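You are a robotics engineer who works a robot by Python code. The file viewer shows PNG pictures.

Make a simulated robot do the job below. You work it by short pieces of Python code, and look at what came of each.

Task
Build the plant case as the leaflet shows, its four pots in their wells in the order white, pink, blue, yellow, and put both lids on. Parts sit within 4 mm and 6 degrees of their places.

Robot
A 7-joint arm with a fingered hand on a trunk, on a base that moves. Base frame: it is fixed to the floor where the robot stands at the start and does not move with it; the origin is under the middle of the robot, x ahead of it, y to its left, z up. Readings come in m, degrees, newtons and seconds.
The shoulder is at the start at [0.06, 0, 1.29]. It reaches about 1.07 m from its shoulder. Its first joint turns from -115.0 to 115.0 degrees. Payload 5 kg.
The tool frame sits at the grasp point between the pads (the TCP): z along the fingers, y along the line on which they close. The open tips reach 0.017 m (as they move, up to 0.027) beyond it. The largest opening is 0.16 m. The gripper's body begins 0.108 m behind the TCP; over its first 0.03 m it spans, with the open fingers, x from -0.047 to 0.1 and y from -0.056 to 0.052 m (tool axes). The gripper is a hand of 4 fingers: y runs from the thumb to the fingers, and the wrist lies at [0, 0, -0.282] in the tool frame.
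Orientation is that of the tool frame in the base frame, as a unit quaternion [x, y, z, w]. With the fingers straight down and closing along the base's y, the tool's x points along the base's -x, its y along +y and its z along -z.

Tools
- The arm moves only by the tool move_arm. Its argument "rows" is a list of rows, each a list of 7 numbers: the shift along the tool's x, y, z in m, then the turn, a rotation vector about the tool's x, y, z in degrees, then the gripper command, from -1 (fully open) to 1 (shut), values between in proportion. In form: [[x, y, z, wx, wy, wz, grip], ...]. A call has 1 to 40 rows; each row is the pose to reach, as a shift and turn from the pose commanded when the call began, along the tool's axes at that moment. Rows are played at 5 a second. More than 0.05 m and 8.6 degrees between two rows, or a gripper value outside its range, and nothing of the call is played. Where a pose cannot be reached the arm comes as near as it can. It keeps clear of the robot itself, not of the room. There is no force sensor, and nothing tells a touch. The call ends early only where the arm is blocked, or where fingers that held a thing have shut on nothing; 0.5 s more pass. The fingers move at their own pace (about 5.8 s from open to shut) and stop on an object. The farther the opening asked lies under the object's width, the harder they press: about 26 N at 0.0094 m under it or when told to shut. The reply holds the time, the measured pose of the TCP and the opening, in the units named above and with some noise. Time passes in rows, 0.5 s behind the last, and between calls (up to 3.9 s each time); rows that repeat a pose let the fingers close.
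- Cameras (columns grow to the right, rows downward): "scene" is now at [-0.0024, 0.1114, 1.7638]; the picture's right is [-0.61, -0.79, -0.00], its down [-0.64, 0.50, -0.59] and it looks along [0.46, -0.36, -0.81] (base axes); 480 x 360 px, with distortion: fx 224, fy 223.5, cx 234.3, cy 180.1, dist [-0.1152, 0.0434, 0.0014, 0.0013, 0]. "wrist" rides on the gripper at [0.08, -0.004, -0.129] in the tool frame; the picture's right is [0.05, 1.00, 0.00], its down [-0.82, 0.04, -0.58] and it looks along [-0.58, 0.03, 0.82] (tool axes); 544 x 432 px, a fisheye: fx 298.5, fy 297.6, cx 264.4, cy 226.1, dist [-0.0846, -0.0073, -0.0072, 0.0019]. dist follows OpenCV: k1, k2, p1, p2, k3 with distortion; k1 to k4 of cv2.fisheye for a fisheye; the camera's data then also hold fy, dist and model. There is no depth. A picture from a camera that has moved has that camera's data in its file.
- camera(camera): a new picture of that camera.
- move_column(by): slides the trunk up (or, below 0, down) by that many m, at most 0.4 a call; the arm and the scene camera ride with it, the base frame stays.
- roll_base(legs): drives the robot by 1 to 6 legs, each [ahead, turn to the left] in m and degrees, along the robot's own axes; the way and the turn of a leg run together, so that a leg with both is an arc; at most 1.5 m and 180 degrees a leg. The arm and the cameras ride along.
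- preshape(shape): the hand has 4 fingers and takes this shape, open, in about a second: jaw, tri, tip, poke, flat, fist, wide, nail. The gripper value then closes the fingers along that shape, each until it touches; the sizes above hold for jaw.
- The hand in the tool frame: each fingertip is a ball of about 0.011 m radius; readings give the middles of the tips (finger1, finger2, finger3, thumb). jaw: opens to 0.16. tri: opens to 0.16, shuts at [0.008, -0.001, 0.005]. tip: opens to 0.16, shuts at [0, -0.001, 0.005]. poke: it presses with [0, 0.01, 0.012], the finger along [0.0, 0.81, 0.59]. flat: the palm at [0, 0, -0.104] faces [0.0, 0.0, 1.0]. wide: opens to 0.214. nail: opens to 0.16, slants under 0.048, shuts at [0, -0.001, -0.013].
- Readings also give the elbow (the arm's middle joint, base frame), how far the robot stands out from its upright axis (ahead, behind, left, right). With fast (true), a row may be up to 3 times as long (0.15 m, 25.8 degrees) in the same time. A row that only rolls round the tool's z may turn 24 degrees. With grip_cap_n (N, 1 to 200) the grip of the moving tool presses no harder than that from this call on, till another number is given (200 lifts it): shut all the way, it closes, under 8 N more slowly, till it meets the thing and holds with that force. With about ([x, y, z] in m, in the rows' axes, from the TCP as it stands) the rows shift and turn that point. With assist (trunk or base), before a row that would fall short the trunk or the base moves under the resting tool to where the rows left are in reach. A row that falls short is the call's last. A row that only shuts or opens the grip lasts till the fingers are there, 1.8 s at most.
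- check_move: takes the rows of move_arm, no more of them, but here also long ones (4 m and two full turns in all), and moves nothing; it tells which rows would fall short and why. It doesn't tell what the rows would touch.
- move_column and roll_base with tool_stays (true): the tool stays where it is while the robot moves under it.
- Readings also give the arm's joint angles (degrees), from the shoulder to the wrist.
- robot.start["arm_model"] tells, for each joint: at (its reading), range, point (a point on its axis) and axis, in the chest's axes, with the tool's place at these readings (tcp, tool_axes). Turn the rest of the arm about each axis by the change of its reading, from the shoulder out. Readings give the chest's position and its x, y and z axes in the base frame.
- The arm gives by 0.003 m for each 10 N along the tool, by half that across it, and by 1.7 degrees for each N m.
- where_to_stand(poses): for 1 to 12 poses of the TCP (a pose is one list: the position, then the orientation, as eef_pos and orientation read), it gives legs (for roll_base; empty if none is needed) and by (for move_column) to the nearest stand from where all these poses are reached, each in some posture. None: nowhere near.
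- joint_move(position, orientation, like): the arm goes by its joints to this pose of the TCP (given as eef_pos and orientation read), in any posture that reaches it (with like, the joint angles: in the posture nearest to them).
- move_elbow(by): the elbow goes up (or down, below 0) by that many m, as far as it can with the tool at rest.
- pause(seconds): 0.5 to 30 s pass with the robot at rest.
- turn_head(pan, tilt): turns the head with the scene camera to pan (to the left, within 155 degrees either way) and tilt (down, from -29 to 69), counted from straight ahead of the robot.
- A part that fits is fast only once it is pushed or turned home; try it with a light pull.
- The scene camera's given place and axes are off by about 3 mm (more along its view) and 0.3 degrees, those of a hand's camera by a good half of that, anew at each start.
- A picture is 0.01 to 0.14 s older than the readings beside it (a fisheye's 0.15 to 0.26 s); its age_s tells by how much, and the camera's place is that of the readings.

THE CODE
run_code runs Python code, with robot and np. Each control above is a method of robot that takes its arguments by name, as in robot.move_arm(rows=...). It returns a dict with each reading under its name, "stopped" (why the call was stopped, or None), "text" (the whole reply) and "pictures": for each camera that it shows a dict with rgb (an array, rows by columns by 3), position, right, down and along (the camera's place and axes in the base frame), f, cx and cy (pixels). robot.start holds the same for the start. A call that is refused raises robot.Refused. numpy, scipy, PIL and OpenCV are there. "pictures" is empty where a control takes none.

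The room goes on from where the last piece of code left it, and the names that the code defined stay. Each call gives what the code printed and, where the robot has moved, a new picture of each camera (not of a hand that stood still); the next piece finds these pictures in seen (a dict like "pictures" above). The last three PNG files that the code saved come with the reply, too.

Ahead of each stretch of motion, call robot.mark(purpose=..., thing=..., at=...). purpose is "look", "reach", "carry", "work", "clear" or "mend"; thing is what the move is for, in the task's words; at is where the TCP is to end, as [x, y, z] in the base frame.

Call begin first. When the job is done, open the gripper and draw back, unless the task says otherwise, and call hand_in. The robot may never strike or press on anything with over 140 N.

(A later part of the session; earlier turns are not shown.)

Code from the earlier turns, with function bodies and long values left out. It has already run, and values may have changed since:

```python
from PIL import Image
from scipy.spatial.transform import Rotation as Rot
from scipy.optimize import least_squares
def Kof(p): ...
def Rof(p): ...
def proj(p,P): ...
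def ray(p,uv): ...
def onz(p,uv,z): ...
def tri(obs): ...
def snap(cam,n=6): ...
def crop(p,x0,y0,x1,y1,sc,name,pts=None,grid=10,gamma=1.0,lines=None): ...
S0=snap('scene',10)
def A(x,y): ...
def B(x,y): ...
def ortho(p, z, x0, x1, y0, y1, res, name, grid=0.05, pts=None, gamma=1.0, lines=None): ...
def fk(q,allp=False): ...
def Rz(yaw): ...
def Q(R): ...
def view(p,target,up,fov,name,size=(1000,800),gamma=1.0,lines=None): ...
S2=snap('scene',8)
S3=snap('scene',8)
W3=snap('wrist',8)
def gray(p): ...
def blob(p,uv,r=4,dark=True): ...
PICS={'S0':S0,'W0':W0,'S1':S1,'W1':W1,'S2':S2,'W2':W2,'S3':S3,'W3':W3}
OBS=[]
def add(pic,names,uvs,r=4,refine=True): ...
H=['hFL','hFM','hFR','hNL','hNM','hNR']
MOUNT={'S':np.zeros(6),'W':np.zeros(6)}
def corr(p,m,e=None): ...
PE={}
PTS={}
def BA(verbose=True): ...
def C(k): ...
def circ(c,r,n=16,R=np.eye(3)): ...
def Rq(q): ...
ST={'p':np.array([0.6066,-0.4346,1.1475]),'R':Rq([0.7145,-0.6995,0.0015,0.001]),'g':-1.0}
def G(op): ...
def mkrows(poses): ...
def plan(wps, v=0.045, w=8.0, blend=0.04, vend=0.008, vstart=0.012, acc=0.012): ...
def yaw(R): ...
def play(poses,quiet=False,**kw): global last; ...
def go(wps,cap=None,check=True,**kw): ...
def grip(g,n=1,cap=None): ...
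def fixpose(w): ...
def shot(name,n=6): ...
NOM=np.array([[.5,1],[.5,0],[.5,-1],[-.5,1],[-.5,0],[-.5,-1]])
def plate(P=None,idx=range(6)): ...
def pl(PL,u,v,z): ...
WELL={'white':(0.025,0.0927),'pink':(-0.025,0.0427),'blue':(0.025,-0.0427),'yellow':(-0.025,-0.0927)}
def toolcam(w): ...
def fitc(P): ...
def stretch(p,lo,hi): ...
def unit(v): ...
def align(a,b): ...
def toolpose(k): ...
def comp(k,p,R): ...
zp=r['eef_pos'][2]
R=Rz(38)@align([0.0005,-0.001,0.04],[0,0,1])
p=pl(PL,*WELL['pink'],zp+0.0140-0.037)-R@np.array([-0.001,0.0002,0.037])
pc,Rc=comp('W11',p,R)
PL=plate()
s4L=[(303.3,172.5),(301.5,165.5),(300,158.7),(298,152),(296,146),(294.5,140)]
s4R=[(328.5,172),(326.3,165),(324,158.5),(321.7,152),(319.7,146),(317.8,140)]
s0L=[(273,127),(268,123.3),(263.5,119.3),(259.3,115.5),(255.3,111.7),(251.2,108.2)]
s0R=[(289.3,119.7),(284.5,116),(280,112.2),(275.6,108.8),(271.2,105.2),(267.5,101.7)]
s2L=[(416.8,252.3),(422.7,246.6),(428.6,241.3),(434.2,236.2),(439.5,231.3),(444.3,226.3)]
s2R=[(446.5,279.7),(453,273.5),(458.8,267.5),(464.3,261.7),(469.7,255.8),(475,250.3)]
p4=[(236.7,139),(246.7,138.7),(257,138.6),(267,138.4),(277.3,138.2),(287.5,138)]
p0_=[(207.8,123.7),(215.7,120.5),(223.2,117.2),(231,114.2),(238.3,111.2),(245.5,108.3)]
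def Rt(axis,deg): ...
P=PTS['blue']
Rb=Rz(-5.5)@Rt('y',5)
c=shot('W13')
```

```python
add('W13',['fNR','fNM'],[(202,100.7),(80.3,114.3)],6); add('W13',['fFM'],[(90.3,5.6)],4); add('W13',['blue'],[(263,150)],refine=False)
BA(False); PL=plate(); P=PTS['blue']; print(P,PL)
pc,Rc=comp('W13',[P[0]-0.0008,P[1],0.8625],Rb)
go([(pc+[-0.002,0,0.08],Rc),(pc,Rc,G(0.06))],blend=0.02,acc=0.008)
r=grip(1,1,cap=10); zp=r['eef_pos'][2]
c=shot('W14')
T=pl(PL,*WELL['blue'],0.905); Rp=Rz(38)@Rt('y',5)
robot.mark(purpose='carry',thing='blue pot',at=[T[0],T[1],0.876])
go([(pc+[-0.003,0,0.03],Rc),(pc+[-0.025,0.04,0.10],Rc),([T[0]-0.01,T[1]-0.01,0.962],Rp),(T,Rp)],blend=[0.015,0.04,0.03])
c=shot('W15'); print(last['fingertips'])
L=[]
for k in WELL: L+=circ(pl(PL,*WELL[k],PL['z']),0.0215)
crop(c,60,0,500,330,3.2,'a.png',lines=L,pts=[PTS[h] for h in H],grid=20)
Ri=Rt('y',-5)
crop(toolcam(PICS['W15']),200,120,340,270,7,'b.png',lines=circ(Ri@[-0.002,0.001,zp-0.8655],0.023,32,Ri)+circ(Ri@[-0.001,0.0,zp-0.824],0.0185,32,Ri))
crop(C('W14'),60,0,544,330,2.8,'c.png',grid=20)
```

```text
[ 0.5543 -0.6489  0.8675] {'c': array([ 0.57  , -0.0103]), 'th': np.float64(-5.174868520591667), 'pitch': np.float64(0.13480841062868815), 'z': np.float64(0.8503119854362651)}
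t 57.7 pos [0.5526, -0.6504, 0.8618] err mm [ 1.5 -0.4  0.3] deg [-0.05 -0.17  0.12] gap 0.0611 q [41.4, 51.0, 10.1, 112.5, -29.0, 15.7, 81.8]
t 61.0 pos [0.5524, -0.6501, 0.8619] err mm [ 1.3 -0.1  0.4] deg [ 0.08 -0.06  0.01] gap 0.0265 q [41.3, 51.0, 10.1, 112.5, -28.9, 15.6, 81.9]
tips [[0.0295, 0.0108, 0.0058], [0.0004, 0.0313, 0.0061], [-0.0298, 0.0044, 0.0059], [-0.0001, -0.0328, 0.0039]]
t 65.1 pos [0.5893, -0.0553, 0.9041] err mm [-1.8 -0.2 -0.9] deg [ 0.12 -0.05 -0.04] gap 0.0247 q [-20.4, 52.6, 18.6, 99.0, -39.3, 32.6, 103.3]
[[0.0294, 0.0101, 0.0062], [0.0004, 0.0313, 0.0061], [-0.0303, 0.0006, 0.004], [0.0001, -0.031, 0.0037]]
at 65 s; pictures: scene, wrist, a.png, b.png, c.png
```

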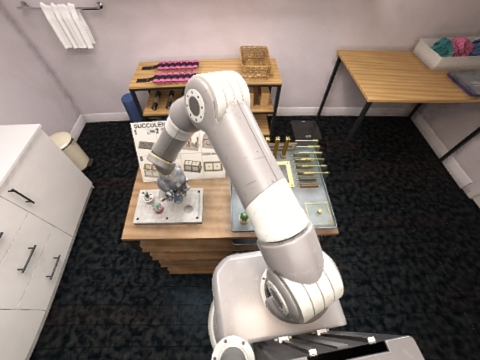

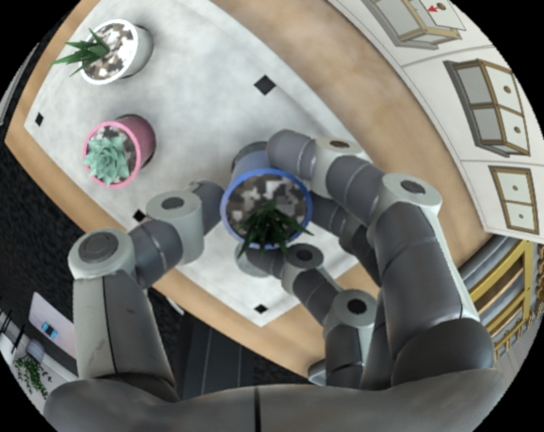

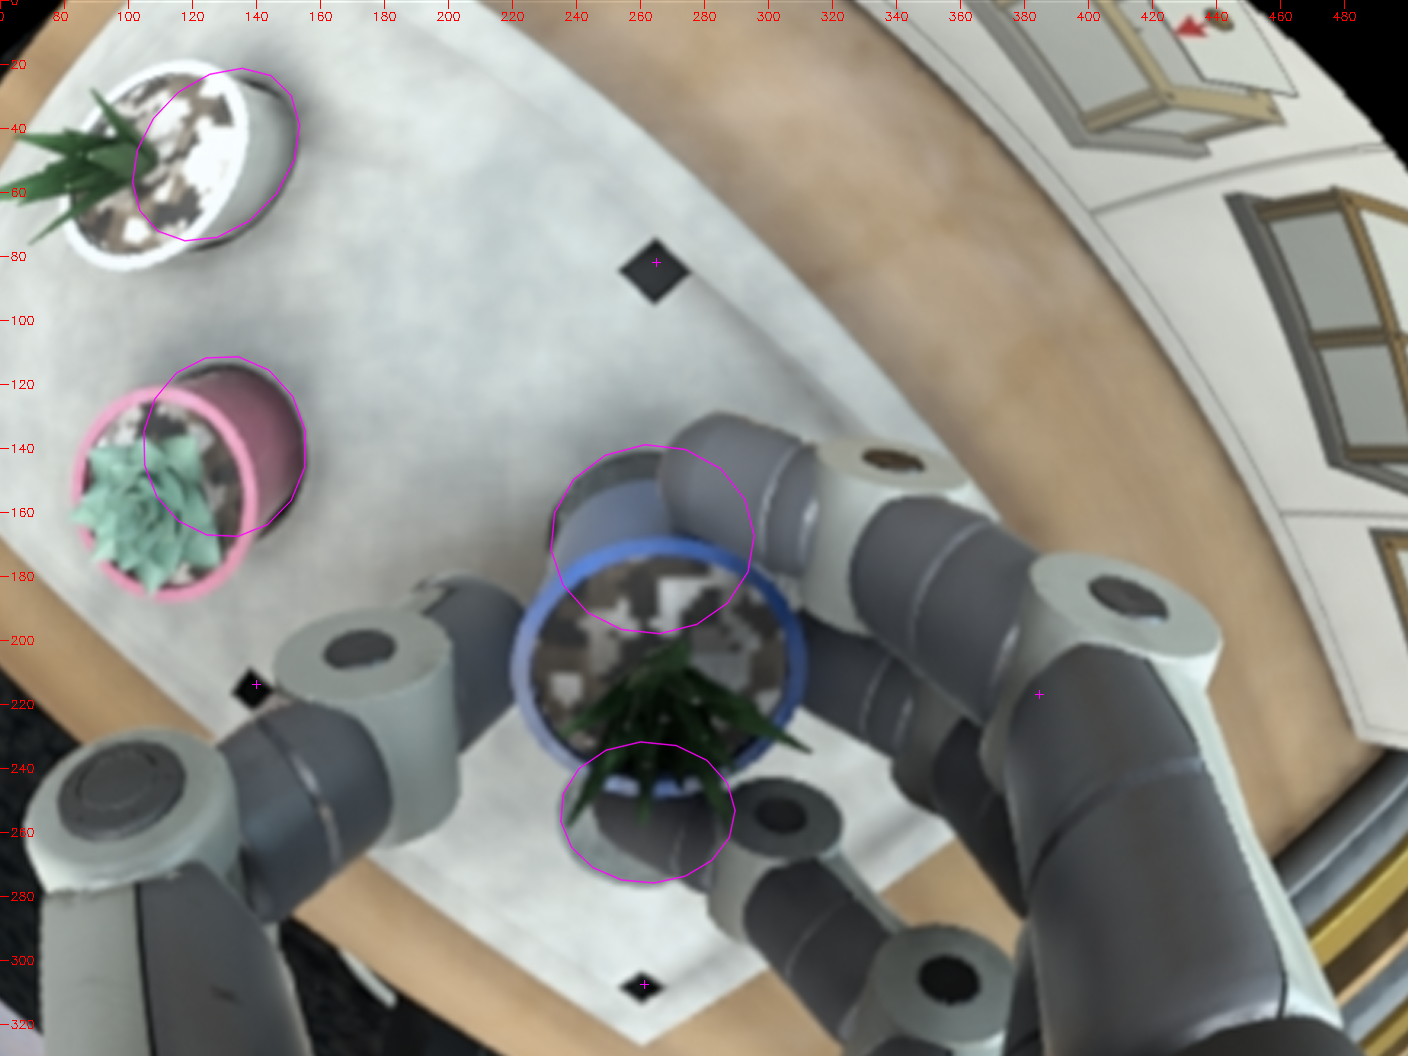

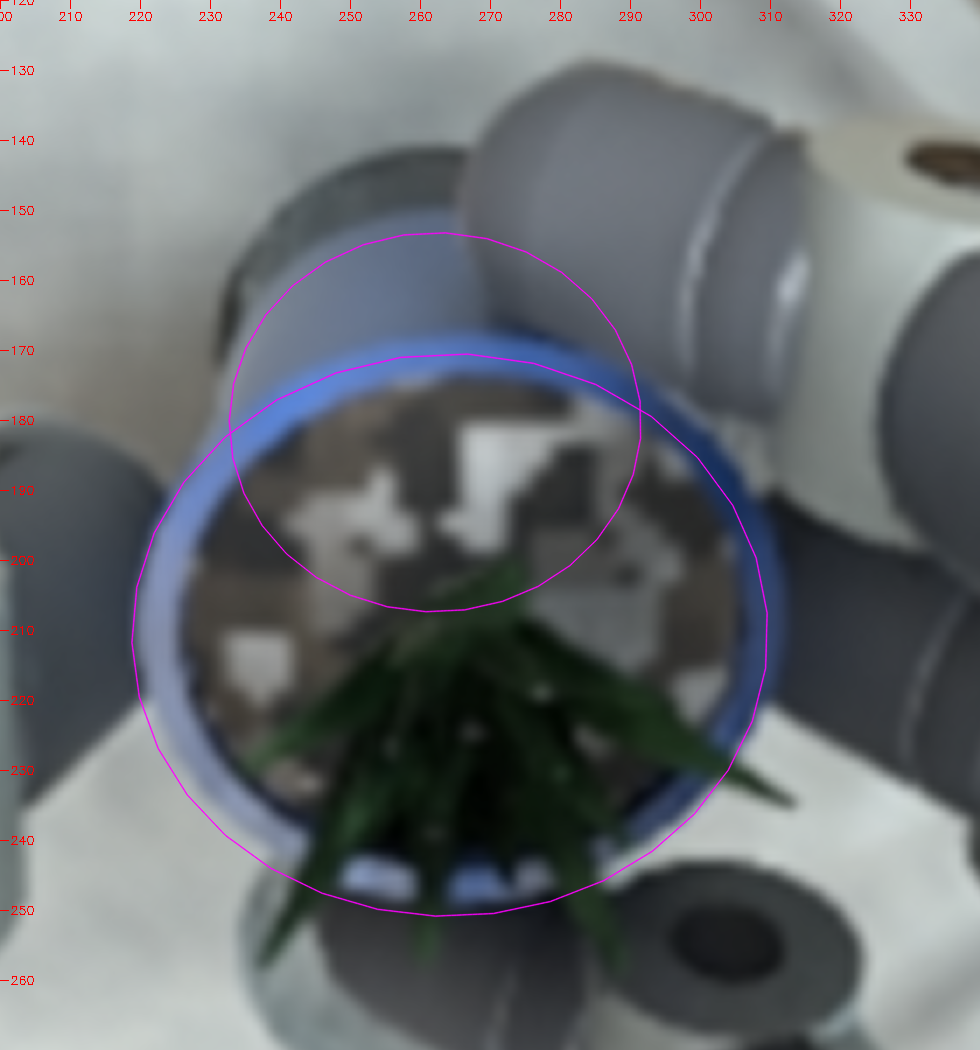

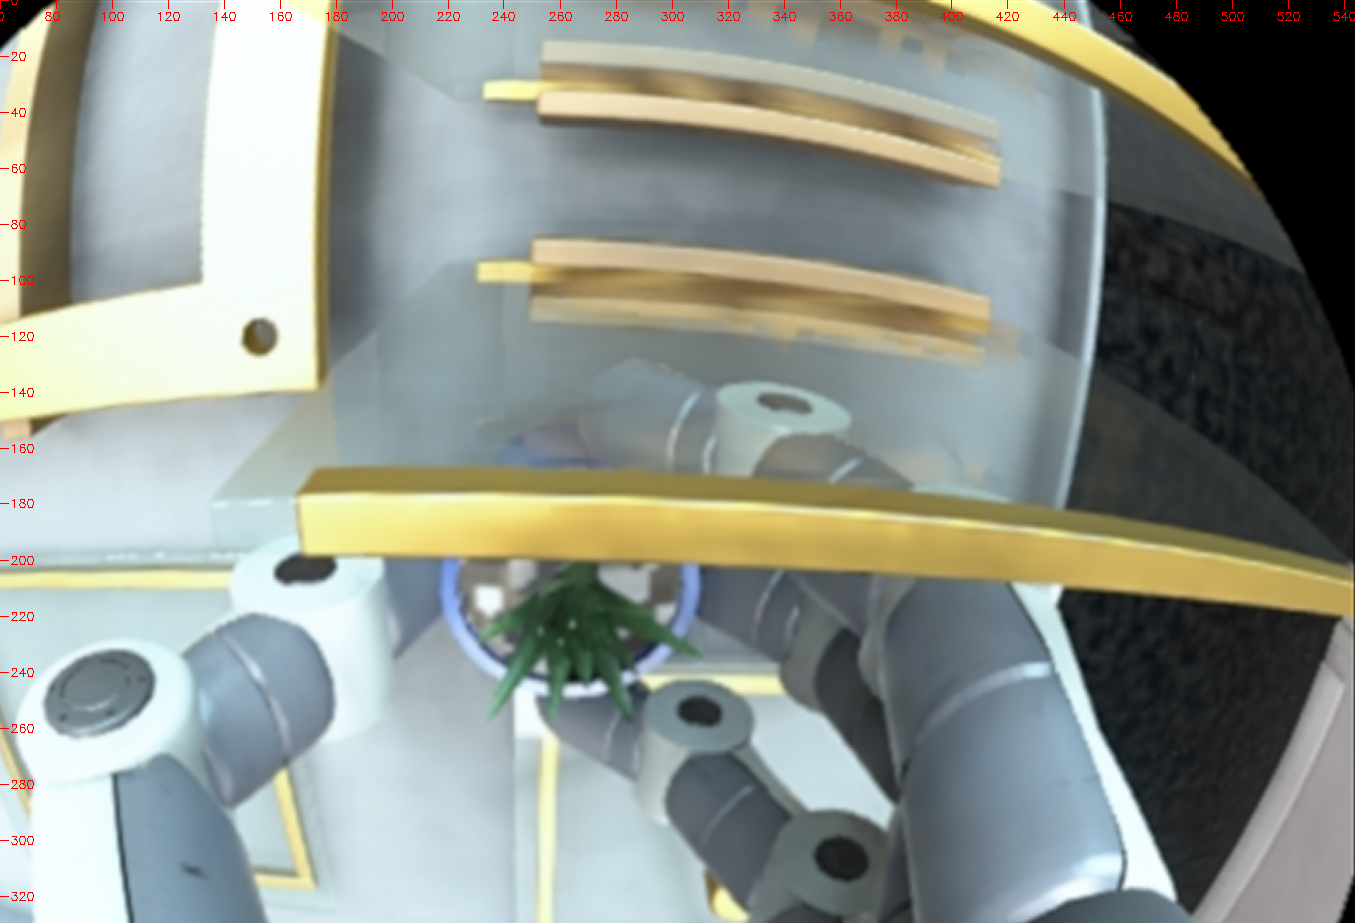

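```python
import scipy.sparse as sps
def BA(verbose=False,sp=0.0009):
    pics=sorted({o[0] for o in OBS}); names=sorted({o[1] for o in OBS})
    names=[n for n in names if sum(o[1]==n for o in OBS)>1]
    X0=[PTS[n] if n in PTS else tri([(C(o[0]),o[2]) for o in OBS if o[1]==n])[0] for n in names]
    x0=np.r_[MOUNT['S'],MOUNT['W'],np.ravel([PE.get(k,np.zeros(6)) for k in pics]),np.ravel(X0)]
    by={k:(np.array([names.index(o[1]) for o in OBS if o[0]==k and o[1] in names],int),np.array([o[2] for o in OBS if o[0]==k and o[1] in names])) for k in pics}
    npic=len(pics); hi=[names.index(h) for h in H]; fi=[names.index('f'+h[1:]) for h in H]
    def shape(P,pitch=None):
        zc=P[:,0]+1j*P[:,1]; n=NOM[:,0]+1j*NOM[:,1]; a=np.vdot(n,zc-zc.mean())/np.vdot(n,n); a=a/abs(a)*0.135; d=zc-zc.mean()-a*n
        return np.r_[d.real,d.imag,P[:,2]-P[:,2].mean()]/0.00015
    def f(x):
        m={'S':x[:6],'W':x[6:12]}; E=x[12:12+6*npic].reshape(-1,6); X=x[12+6*npic:].reshape(-1,3); res=[]
        for i,k in enumerate(pics):
            if len(by[k][0]): res.append(((proj(corr(PICS[k],m[k[0]],E[i]),X[by[k][0]])-by[k][1])/0.3).ravel())
        res+= [x[:3]/[.003,.003,.005],x[3:6]/np.radians(.3),x[6:9]/[.0018,.0018,.003],x[9:12]/np.radians(.2),(E[:,:3]/sp).ravel(),(E[:,3:]/np.radians(.1)).ravel(),shape(X[hi]),shape(X[fi])]
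        return np.concatenate(res)
    o=least_squares(f,x0,x_scale=1e-3,loss='soft_l1',f_scale=2.0,max_nfev=8); x=o.x
    MOUNT['S'],MOUNT['W']=x[:6],x[6:12]
    for i,k in enumerate(pics): PE[k]=x[12+6*i:18+6*i]
    for i,n in enumerate(names): PTS[n]=x[12+6*npic:].reshape(-1,3)[i]
    if verbose:
        print('cost',2*o.cost,'dof',len(o.fun)-len(x))
        for k in 'SW': print(k,MOUNT[k][:3]*1000,np.degrees(MOUNT[k][3:]))
        for k in pics: print(k,np.round(PE[k][:3]*1000,2),np.round(np.degrees(PE[k][3:]),2))
        for n in names: print(n,PTS[n])
add('W15',['hFM'],[(264.5,84.5)],14); add('W15',['hNR','hNL'],[(260.3,308.5),(39.5,119)],8); add('W14',['fNR'],[(152.7,120.2)],refine=False)
for k,uv in [('W3',(354.5,170)),('W0',(354.5,327)),('S0',(248.7,180))]: add(k,['yellow'],[uv],refine=False)
import time; t0=time.time(); BA(True); print(time.time()-t0); PL=plate(); print(PL)
R=Rz(38)@Rt('y',5)@align([0.0005,-0.001,0.04],[0,0,1]); p=pl(PL,*WELL['blue'],zp+0.0140-0.038)-R@Ri@np.array([0.0005,0.0005,0.038])
pc,Rc=comp('W15',p,R)
go([(pc+[0,0,0.018],Rc),(pc,Rc)],blend=0.01,vend=0.004,acc=0.004); print(last['fingertips'])
robot.mark(purpose='clear',thing='blue pot',at=list(ST['p']+[0,0,0.08]))
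grip(G(0.062))
c=shot('W16'); crop(c,120,20,420,300,4,'a.png',lines=circ(pl(PL,*WELL['blue'],PL['z']),0.0215)+circ(pl(PL,*WELL['blue'],0.880),0.023),pts=[PTS[h] for h in H],grid=20)
P=PTS['yellow']
robot.mark(purpose='reach',thing='yellow pot',at=[P[0],P[1],0.862])
go([(ST['p']+[0,0,0.09],None),([P[0],P[1],0.965],Rz(38)),([P[0],P[1],0.915],Rz(38))],blend=[0.03,0.03])
c=shot('W17'); crop(c,100,0,500,300,3.4,'b.png',lines=circ(P,0.023),pts=[PTS[h] for h in ['fNL','fNM','fFL']],grid=20)
```

```text
cost 90.05383629452912 dof 193
S [ 1.6993  2.6734 -2.4404] [-0.2996  0.1726  0.1179]
W [ 0.5176  0.4197 -0.5483] [-0.0978  0.2931  0.1856]
S0 [-0.02  0.07  0.13] [-0.   -0.   -0.01]
S2 [-0.03  0.02 -0.17] [0.02 0.04 0.  ]
S3 [-0.02 -0.1   0.01] [-0.03  0.   -0.  ]
S4 [-0.06 -0.08  0.01] [-0.02  0.01 -0.01]
W0 [-0.16 -0.16 -0.1 ] [-0.01  0.02  0.03]
W1 [-0.68 -0.67  0.5 ] [-0.1   0.12 -0.13]
W11 [ 0.1  -0.06  0.38] [ 0.01 -0.01  0.03]
W12 [ 0.5  -0.97 -0.  ] [-0.07 -0.04  0.01]
W13 [-0.07 -0.98 -0.08] [-0.04  0.    0.03]
W14 [-0.36  0.67  0.34] [0.01 0.   0.  ]
W15 [ 1.37  0.6  -0.06] [ 0.01 -0.02 -0.  ]
W2 [0.39 0.44 0.2 ] [ 0.06 -0.05  0.03]
W3 [ 0.63 -0.02 -0.09] [ 0.06 -0.06  0.02]
W4 [-0.39 -0.01 -0.31] [-0.02  0.03  0.  ]
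W5 [ 0.28 -0.38 -0.19] [-0.02 -0.01 -0.03]
W6 [-0.28 -0.1   0.17] [0.01 0.01 0.01]
W8 [-0.38  0.7   0.5 ] [ 0.02  0.03 -0.01]
W9 [-0.07  1.02 -1.28] [ 0.01 -0.01  0.04]
blue [ 0.5546 -0.6496  0.8673]
fFL [ 0.7614 -0.3412  0.8596]
fFM [ 0.7494 -0.4758  0.8596]
fFR [ 0.7372 -0.6102  0.8594]
fNL [ 0.6269 -0.3291  0.8596]
fNM [ 0.6148 -0.4637  0.8596]
fNR [ 0.6028 -0.5979  0.8597]
hFL [0.6495 0.1179 0.8502]
hFM [ 0.6373 -0.0165  0.8502]
hFR [ 0.6252 -0.1509  0.8501]
hNL [0.5149 0.1301 0.8502]
hNM [ 0.5029 -0.0042  0.8499]
hNR [ 0.4907 -0.1388  0.8501]
pink [ 0.5777 -0.3234  0.8666]
tabNL [0.4363 0.2073 0.8201]
white [ 0.5457 -0.3838  0.8663]
yellow [ 0.4575 -0.3431  0.8684]
0.9561944007873535
{'c': array([ 0.5701, -0.0104]), 'th': np.float64(-5.160817575247101), 'pitch': np.float64(0.13497167794912934), 'z': np.float64(0.8501140450124827)}
t 66.2 pos [0.5893, -0.0541, 0.8765] err mm [-1.3  0.4 -0.4] deg [0.15 0.16 0.07] gap 0.024 q [-23.3, 55.9, 16.0, 96.9, -40.0, 31.7, 105.2]
[[0.0305, 0.0073, 0.0068], [0.0004, 0.0313, 0.0061], [-0.0303, 0.0006, 0.004], [0.0001, -0.0303, 0.0026]]
t 67.7 pos [0.5922, -0.0531, 0.8755] err mm [ 1.6  1.4 -1.4] deg [-0.03 -0.02  0.07] gap 0.0649 q [-23.6, 56.0, 15.8, 96.5, -40.1, 32.3, 105.1]
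tips [[0.0308, 0.043, 0.0058], [-0.0001, 0.0445, 0.0059], [-0.0299, 0.0432, 0.0072], [0.0001, -0.0442, 0.0041]]
t 70.6 pos [0.4597, -0.3431, 0.9138] err mm [ 2.2  0.  -1.2] deg [ 0.22 -0.29  0.17] gap 0.0633 q [0.1, 36.0, 8.3, 137.7, -38.9, 9.2, 93.5]
at 71 s; pictures: scene, wrist, a.png, b.png
```

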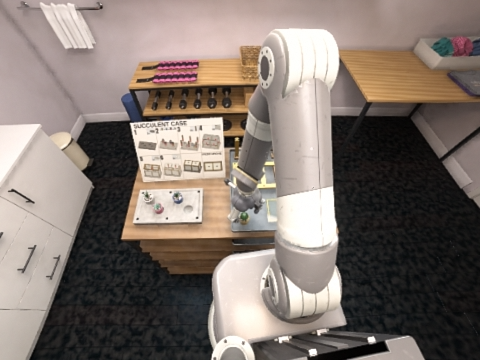

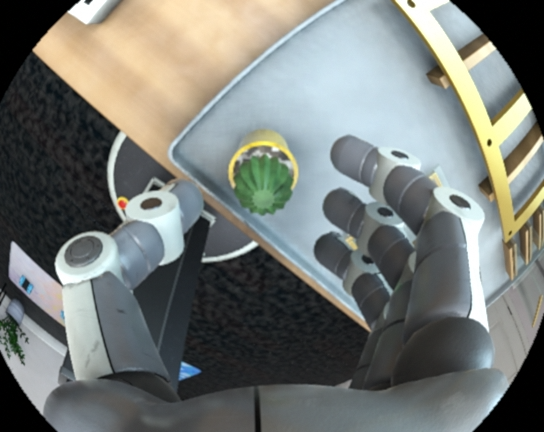

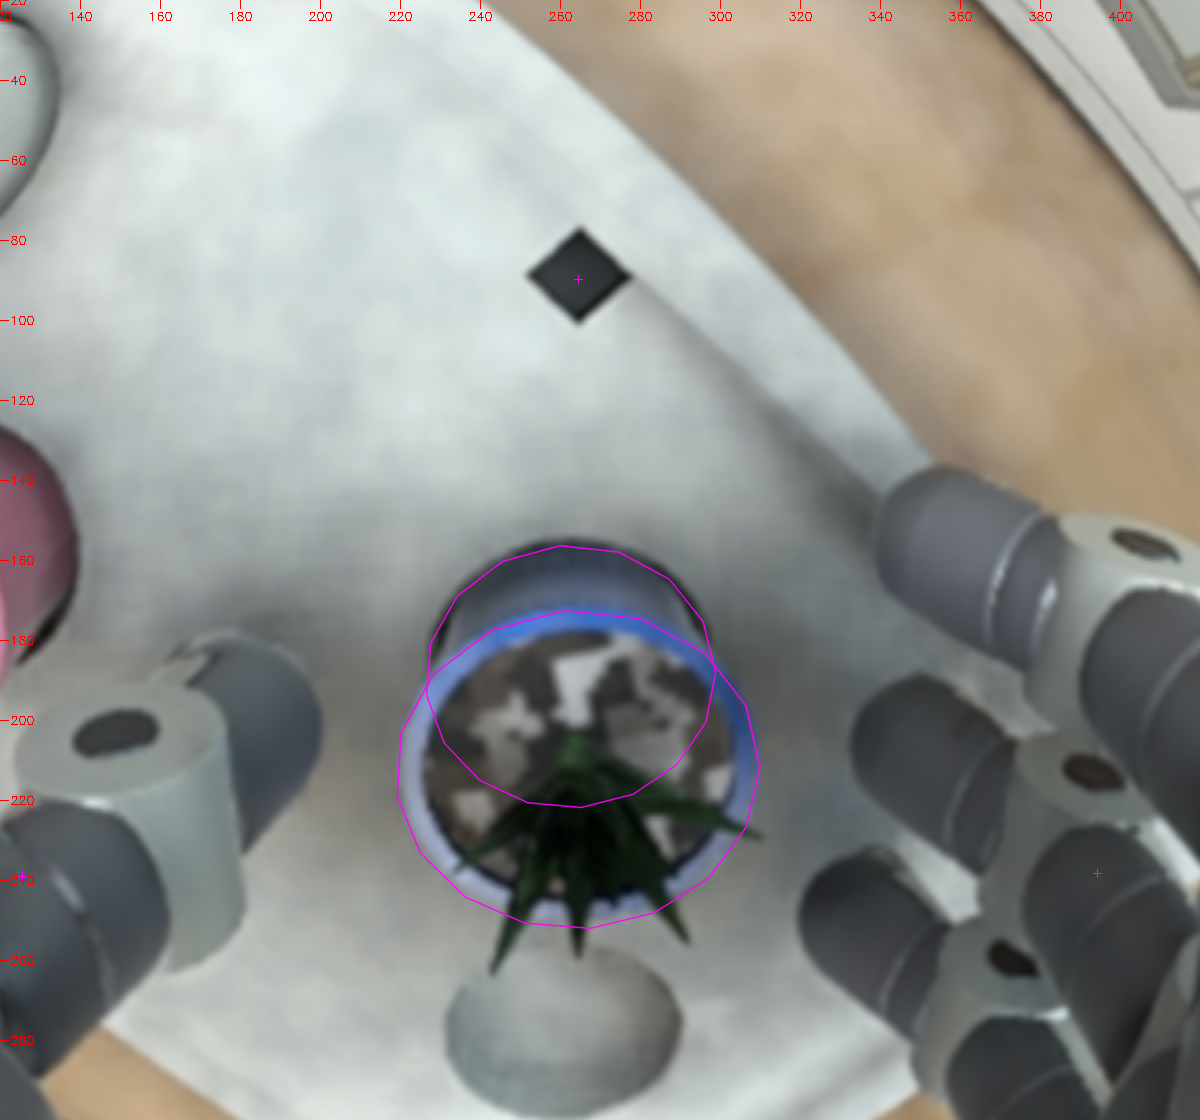

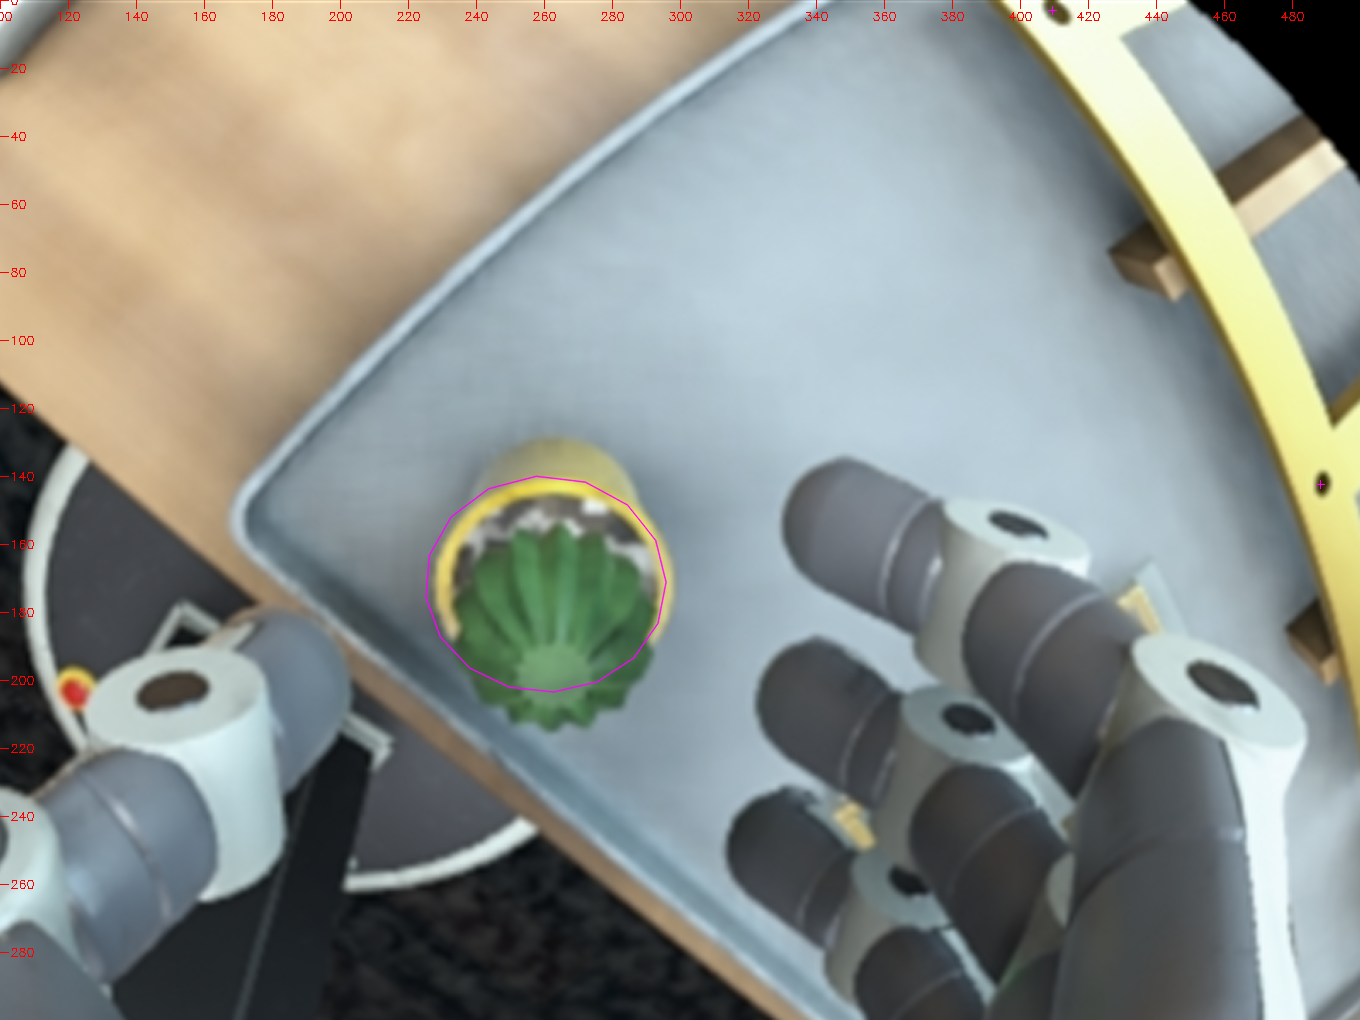

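```python
add('W16',['hFM'],[(264.7,88.7)],17)
add('W17',['fNM'],[(489,142)],5); add('W17',['yellow'],[(263.3,171.5)],refine=False); BA(); PL=plate()
P=onz(C('W17'),[(263.3,171.5)],0.8665)[0]; print(P,PTS['yellow'])
Ry=Rz(38)@Rt('y',-4); Ri=Rt('y',4)
pc,Rc=comp('W17',[P[0],P[1],0.862],Ry)
go([(pc+[0,0,0.03],Rc),(pc,Rc,G(0.06))],blend=0.01,acc=0.006)
r=grip(1,1,cap=10); zp=r['eef_pos'][2]
T=pl(PL,*WELL['yellow'],0.902)
robot.mark(purpose='carry',thing='yellow pot',at=[T[0],T[1],0.876])
go([(pc+[0,0,0.07],Rc),([T[0],T[1],0.932],Ry),(T,Ry)],blend=[0.035,0.02])
c=shot('W18'); print(last['fingertips'])
L=[]
for k in WELL: L+=circ(pl(PL,*WELL[k],PL['z']),0.0215)
crop(c,60,0,500,330,3.2,'a.png',lines=L,pts=[PTS[h] for h in H],grid=20)
crop(toolcam(PICS['W18']),200,120,340,270,7,'b.png',lines=circ(Ri@[-0.002,0.001,zp-0.8665],0.023,32,Ri)+circ(Ri@[-0.001,0.0,zp-0.824],0.0185,32,Ri))
```

```text
[ 0.4579 -0.3438  0.8665] [ 0.4584 -0.3433  0.8679]
t 71.8 pos [0.458, -0.3441, 0.8624] err mm [ 1.5  0.3 -0.3] deg [-0.07  0.28 -0.18] gap 0.0602 q [-4.8, 45.6, 4.6, 131.9, -41.7, 9.8, 98.2]
t 74.7 pos [0.4579, -0.344, 0.8623] err mm [ 1.4  0.4 -0.4] deg [-0.03  0.18 -0.18] gap 0.0256 q [-5.0, 45.5, 4.5, 131.9, -41.7, 9.7, 98.3]
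tips [[0.0305, 0.0086, 0.0057], [-0.0004, 0.0324, 0.0059], [-0.0295, 0.008, 0.0054], [0.0003, -0.0306, 0.004]]
t 77.2 pos [0.5376, -0.0993, 0.9002] err mm [ 0.8  1.2 -1.8] deg [0.12 0.17 0.21] gap 0.024 q [-19.3, 51.0, 18.6, 103.8, -37.0, 39.2, 97.9]
[[0.0305, 0.0086, 0.0057], [-0.0002, 0.0322, 0.0061], [-0.0304, 0.0073, 0.0045], [0.0003, -0.0306, 0.004]]
at 77 s; pictures: scene, wrist, a.png, b.png
```

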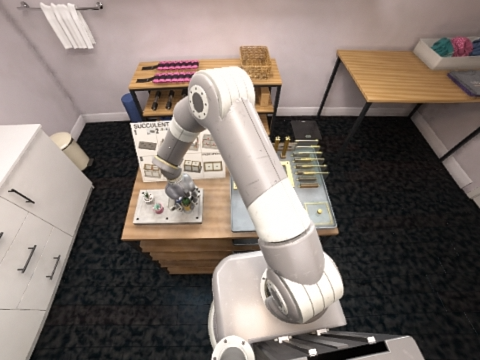

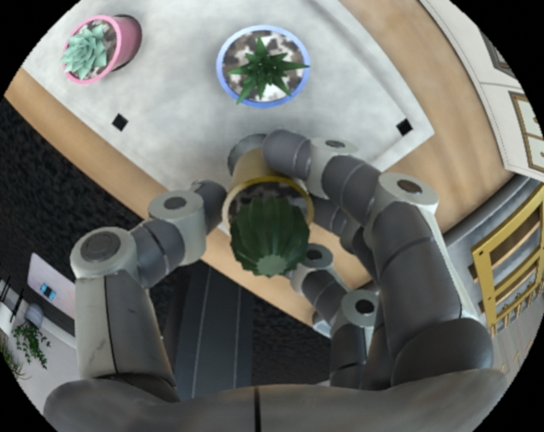

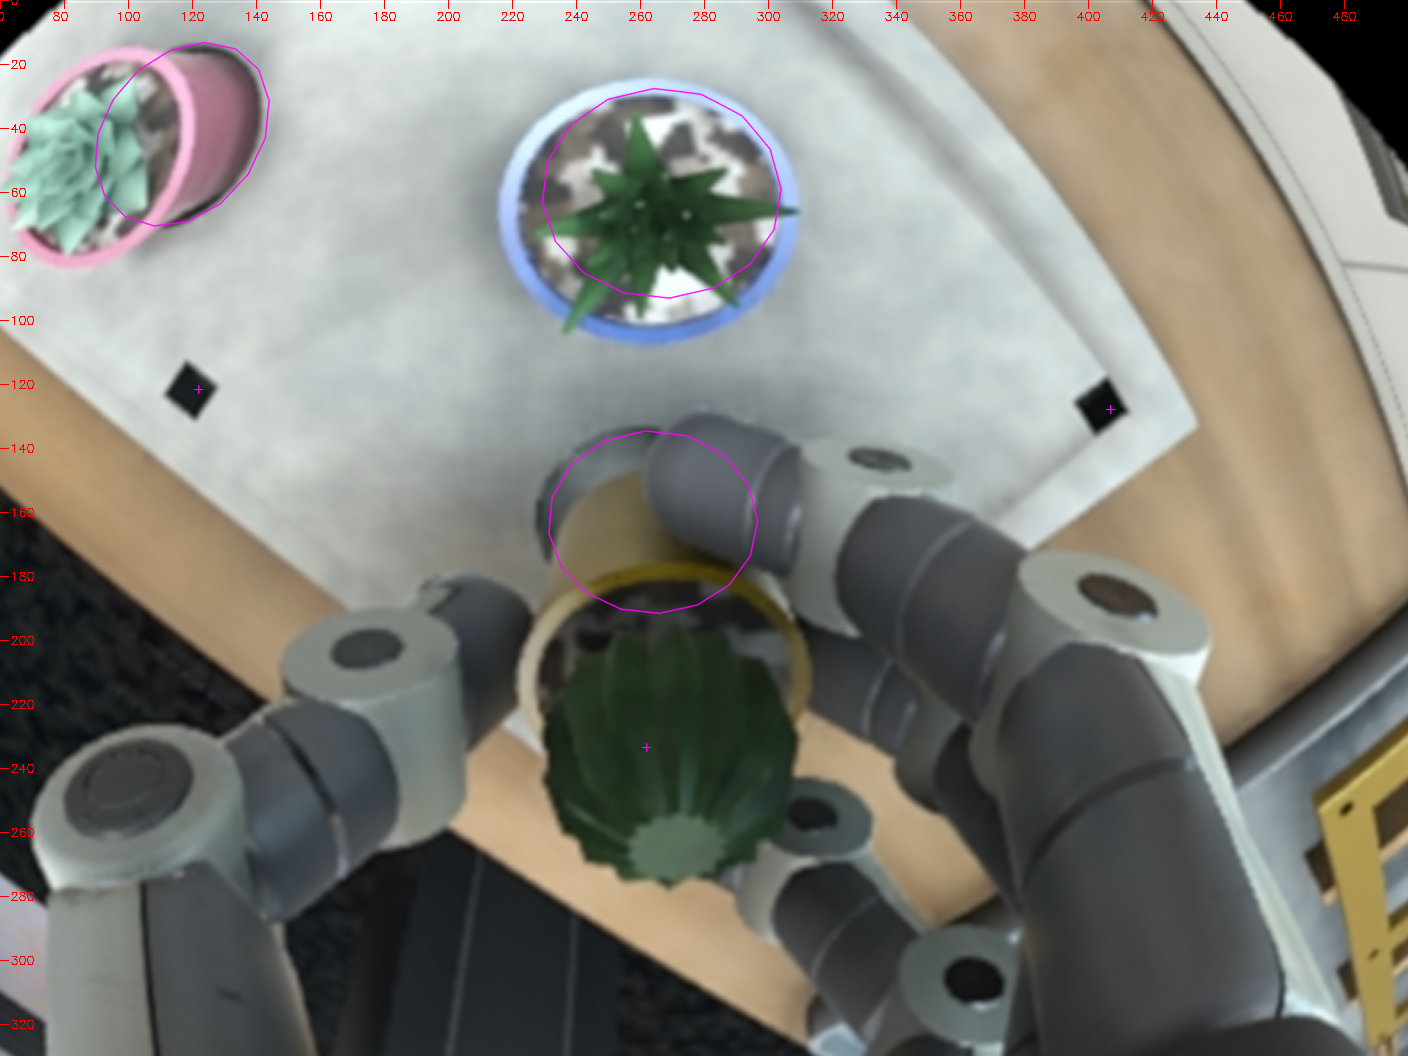

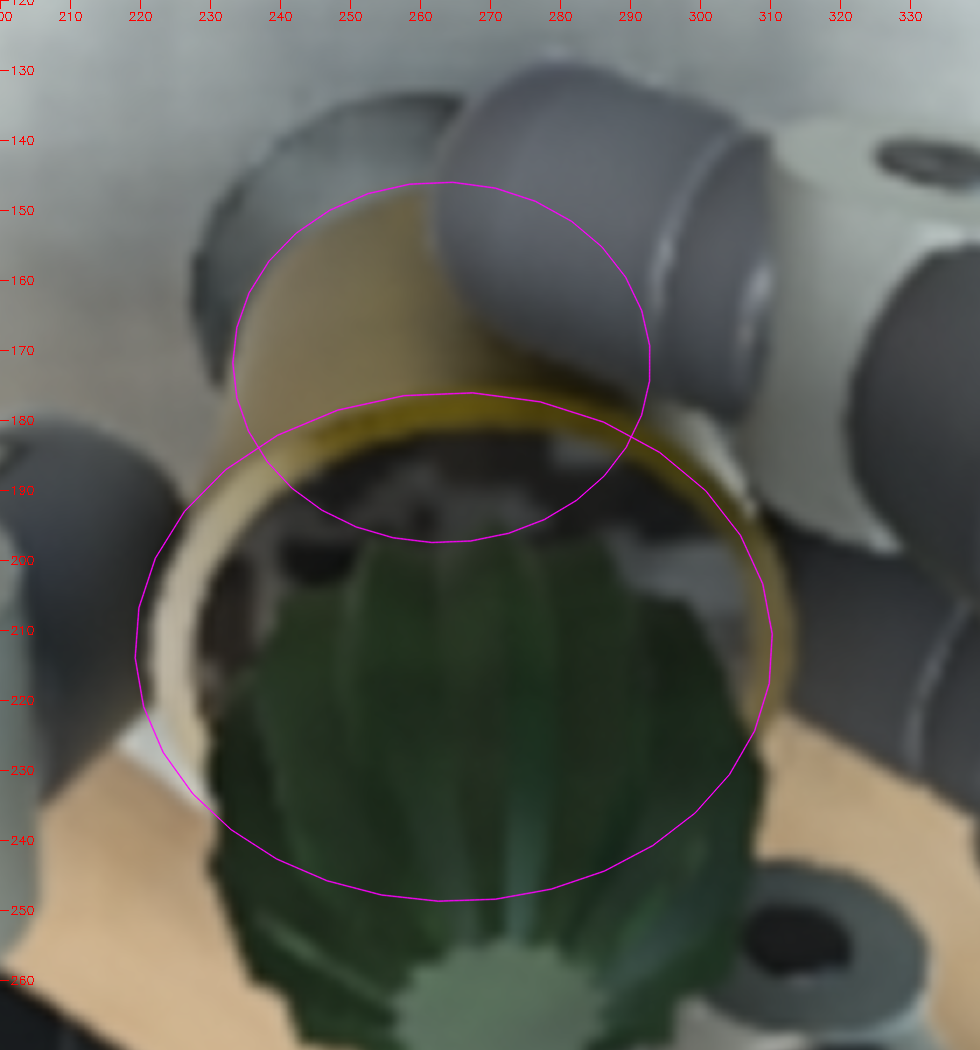

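```python
add('W18',['hNM','hFR'],[(119.7,121.7),(404,126.7)],13); BA(); PL=plate(); print(PL,PE['W18'])
R=Ry@align([0.0005,-0.0015,0.04],[0,0,1]); p=pl(PL,*WELL['yellow'],zp+0.0140-0.038)-R@Ri@np.array([-0.0013,0.0005,0.038])
pc,Rc=comp('W18',p,R)
go([(pc+[0,0,0.016],Rc),(pc,Rc)],blend=0.01,vend=0.004,acc=0.004); print(last['fingertips'])
robot.mark(purpose='clear',thing='yellow pot',at=list(ST['p']+[0.03,-0.06,0.12]))
grip(G(0.062))
c=shot('W19'); crop(c,120,20,420,300,4,'a.png',lines=circ(pl(PL,*WELL['yellow'],PL['z']),0.0215)+circ(pl(PL,*WELL['yellow'],0.880),0.023),pts=[PTS[h] for h in H],grid=20)
go([(ST['p']+[0,0,0.07],Ry),(ST['p']+[0.03,-0.06,0.12],Rz(55))],blend=0.03)
w3=[(92.3,177.5),(90,143),(89.3,106),(91.5,68.5),(96.7,32.3)]
for i in range(6):
    o=[('S4',p4[i]),('S0',p0_[i])]+([('W3',w3[i])] if i<5 else [])+([('S2',(426.7,207.3))] if i==4 else [])+([('S2',(437.8,216.3))] if i==5 else [])
    print(tri([(C(k),uv) for k,uv in o]))
c=shot('S5')
print('leaflet top',tri([(C('W1'),(42,281)),(C('S0'),A(53,317)),(C('S3'),(80+220/4.4,80+187/4.4))]),tri([(C('S0'),A(554,108)),(C('S3'),(80+626/4.4,80+162/4.4))]))
print('leaflet foot',tri([(C('W2'),(198,179.5)),(C('W9'),(133,53))]))
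def box(p,R,lo,hi):
    cs=np.array([[x,y,z] for x in(lo[0],hi[0]) for y in(lo[1],hi[1]) for z in(lo[2],hi[2])]); W_=p+cs@R.T
    return [(W_[i],W_[j]) for i in range(8) for j in range(i) if bin(i^j).count('1')==1]
o1=crop(C('S3'),245,90,315,140,10,None,lines=box(*PICS['W3']['tool'],[0.065,-0.025,-0.155],[0.1,0.017,-0.12]))
uv=proj(c,ST['p']+[0,0,0.1])[0].astype(int)
o2=crop(c,uv[0]-35,uv[1]-25,uv[0]+35,uv[1]+25,10,None,lines=box(ST['p'],ST['R'],[0.065,-0.025,-0.155],[0.1,0.017,-0.12]))
Image.fromarray(np.hstack([o1,o2])).save('b.png')
```

```text
{'c': array([ 0.5698, -0.0103]), 'th': np.float64(-5.137407782012691), 'pitch': np.float64(0.13499303439069582), 'z': np.float64(0.8495365494448389)} [ 0.0009 -0.0012  0.0001 -0.0011 -0.0008 -0.0003]
t 78.2 pos [0.536, -0.098, 0.8791] err mm [ 1.  -0.4  1.1] deg [-0.06 -0.27  0.2 ] gap 0.024 q [-22.5, 53.7, 16.7, 102.6, -40.2, 38.5, 102.8]
[[0.0305, 0.0086, 0.0057], [-0.0002, 0.0322, 0.0061], [-0.0304, 0.0073, 0.0045], [0.0003, -0.0306, 0.004]]
t 79.8 pos [0.5361, -0.0975, 0.8788] err mm [1.1 0.1 0.8] deg [-0.05 -0.27  0.3 ] gap 0.0627 q [-22.6, 53.7, 16.6, 102.5, -40.2, 38.4, 102.9]
tips [[0.0306, 0.0423, 0.0076], [0.0002, 0.0426, 0.0068], [-0.0301, 0.0412, 0.0062], [-0.0003, -0.0436, 0.004]]
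t 81.6 pos [0.5668, -0.1576, 0.9992] err mm [ 1.8 -0.   1.2] deg [0.15 0.21 0.03] gap 0.0622 q [-5.5, 38.2, 26.3, 111.0, -37.9, 43.0, 73.5]
(array([ 0.8268, -0.3598,  0.969 ]), [array([ 0.1, -0. ]), array([-0.1, -0. ]), array([ 0.4, -0. ])])
(array([ 0.8223, -0.4088,  0.969 ]), [array([0.2, 0.1]), array([-0.1, -0. ]), array([0.1, 0.2])])
(array([ 0.8189, -0.4585,  0.9683]), [array([ 0. , -0.1]), array([0.1, 0.1]), array([-0.2,  0.2])])
(array([ 0.8133, -0.5079,  0.9693]), [array([ 0.2, -0. ]), array([-0.1,  0. ]), array([0.1, 0.3])])
(array([ 0.8086, -0.5575,  0.9703]), [array([-0. , -0.1]), array([ 0. , -0.1]), array([-0.2,  0.1]), array([-0.2,  0.1])])
(array([ 0.8054, -0.6082,  0.9695]), [array([-0.1, -0.1]), array([ 0. , -0.1]), array([-0.1,  0.2])])
leaflet top (array([0.8788, 0.1235, 1.0879]), [array([-1.1,  0.5]), array([0.1, 0.2]), array([0. , 0.2])]) (array([ 0.8555, -0.2965,  1.0886]), [array([-0.2, -0.3]), array([0.1, 0.3])])
leaflet foot (array([ 0.7069, -0.2871,  0.8292]), [array([ 0.2, -0.1]), array([-0.5, -0.1])])
at 82 s; pictures: scene, wrist, a.png, b.png
```

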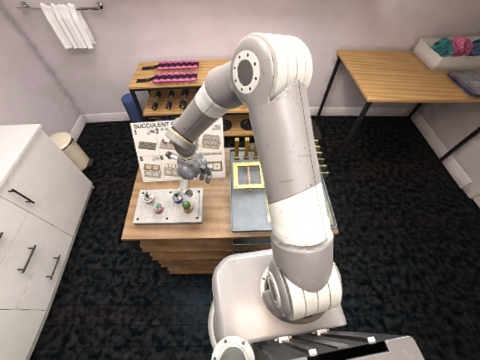

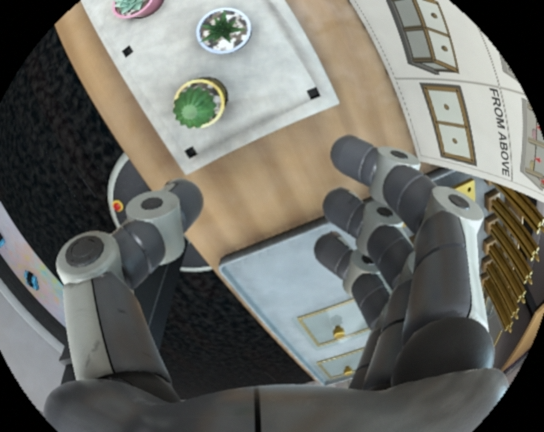

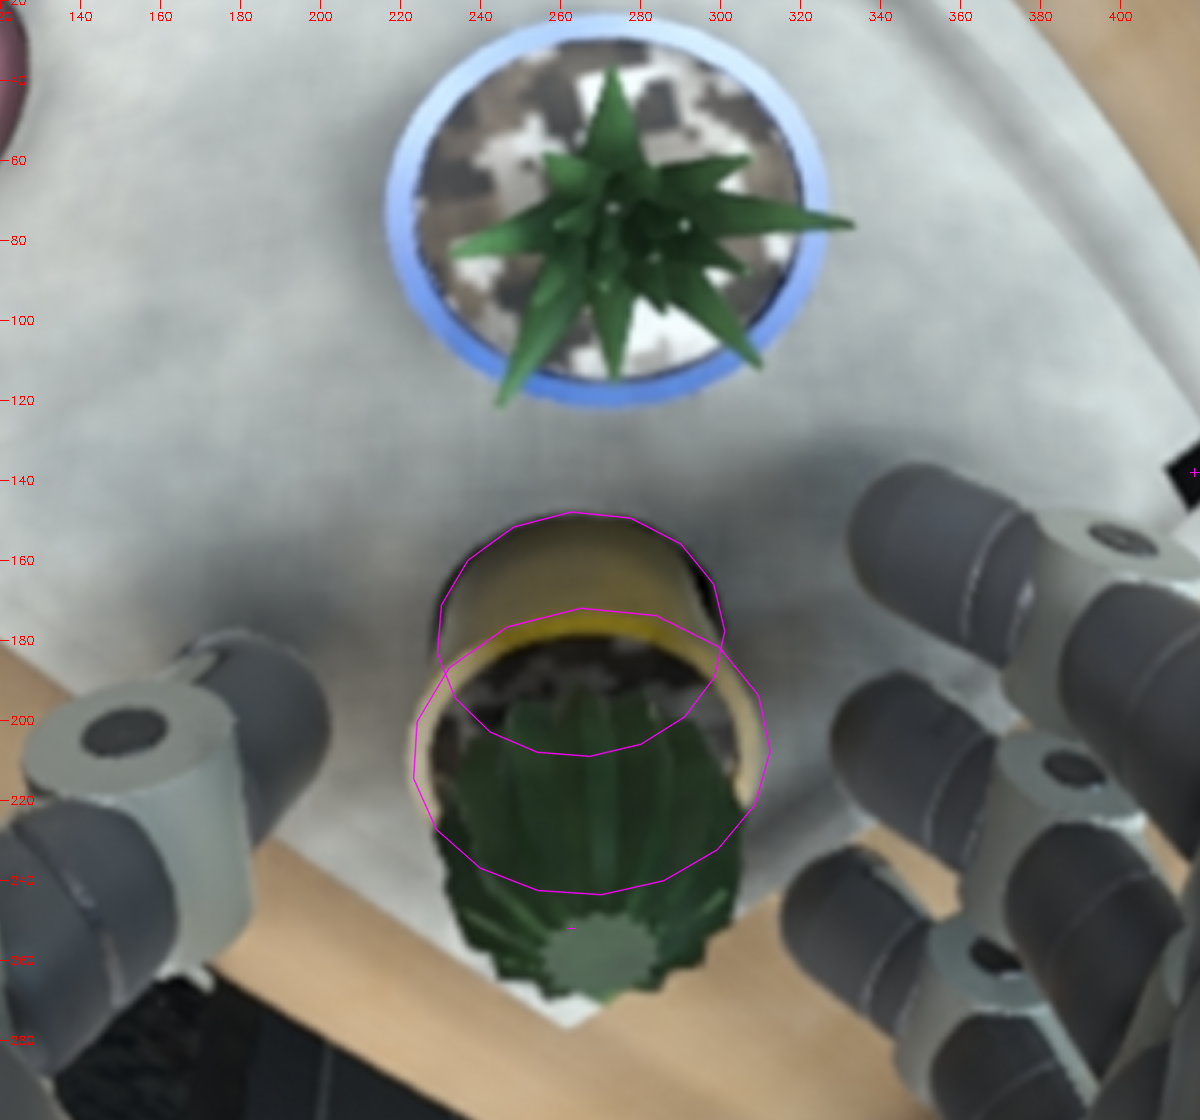

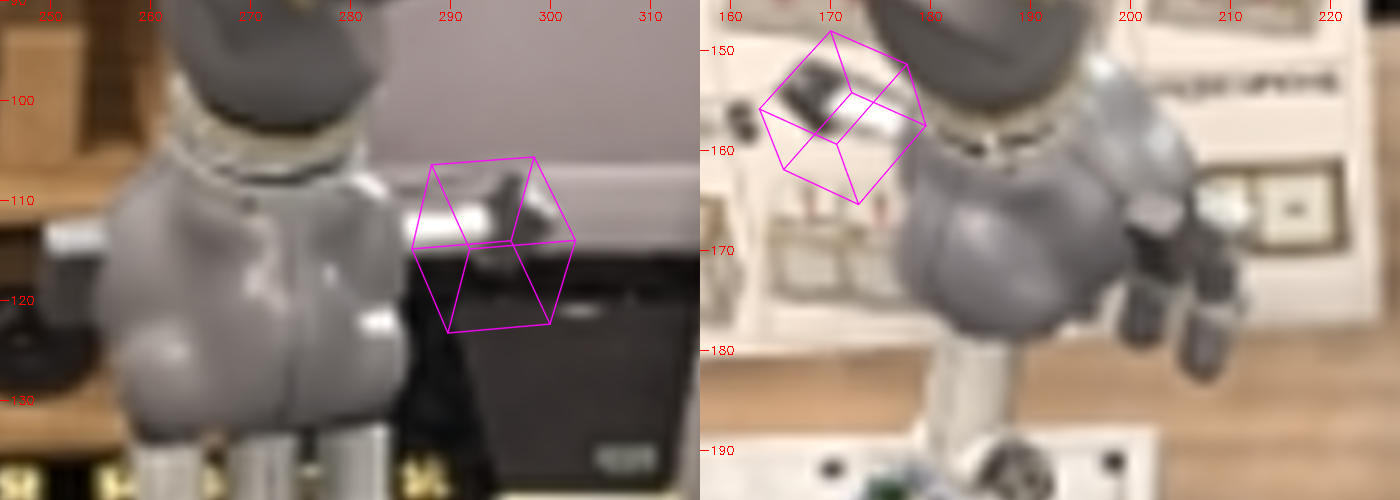

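```python
c=shot('W20'); add('W20',['hNM','hFR','hNR'],[(127,51),(314,93),(191,152)],9)
robot.mark(purpose='reach',thing='post 1',at=[0.8268,-0.3598,0.96])
r=robot.preshape(shape='tip'); print(r['text']); ST['g']=-1
TH=PL['th']; R1=Rz(90+TH)@Rt('y',8)@Rt('x',-3); print(R1, R1@[0,0.038,0.002])
go([([0.61,-0.36,1.025],Rz(90+TH),G(0.036)),([0.8268,-0.365,1.025],R1),([0.8268,-0.3598,1.005],R1)],blend=[0.08,0.02],v=0.035)
c=shot('W21'); print(last['fingertips'])
crop(c,120,40,420,300,4.5,'a.png',grid=20)
```

```text
t: 82.5
eef_pos: [0.5666, -0.1576, 0.9992]
orientation: [0.887, 0.461, -0.002, -0.002]
finger_gap: 0.1599
shape: tip
fingertips: [[0.0298, 0.1189, -0.01], [-0.0001, 0.09, 0.0075], [-0.0298, 0.1211, -0.0131], [0.0004, -0.0888, 0.0057]]
joint angles: [-5.6, 38.2, 26.2, 110.9, -37.9, 43.1, 73.7]
elbow: [0.3828, -0.348, 1.5741]
trunk travel left (down, up): [-0.9, 0.09]
robot x, y, heading: [0.062, -0.3986, 1.3]
stands out: [0.643, 0.302, 0.345, 0.345]
chest position: [0.0605, -0.3976, 1.2912]
chest axes: [[0.9998, 0.0191, -0.0001], [-0.0191, 0.9998, -0.0002], [0.0001, 0.0002, 1.0]]
head pan, tilt: [-7.9, 56.0]
[[ 0.0887  0.994   0.0646]
 [ 0.9863 -0.0967  0.1337]
 [ 0.1392  0.0518 -0.9889]] [ 0.0379 -0.0034 -0.    ]
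t 85.8 pos [0.8271, -0.3603, 1.005] err mm [ 0.3 -0.5  0. ] deg [0.1  0.26 0.09] gap 0.0359 q [19.5, 61.0, 33.8, 68.1, -43.8, 64.4, 1.7]
[[0.0292, 0.1246, -0.015], [-0.0003, 0.0283, 0.0055], [-0.03, 0.1249, -0.0149], [0.0002, -0.0305, 0.004]]
at 86 s; pictures: scene, wrist, a.png
```

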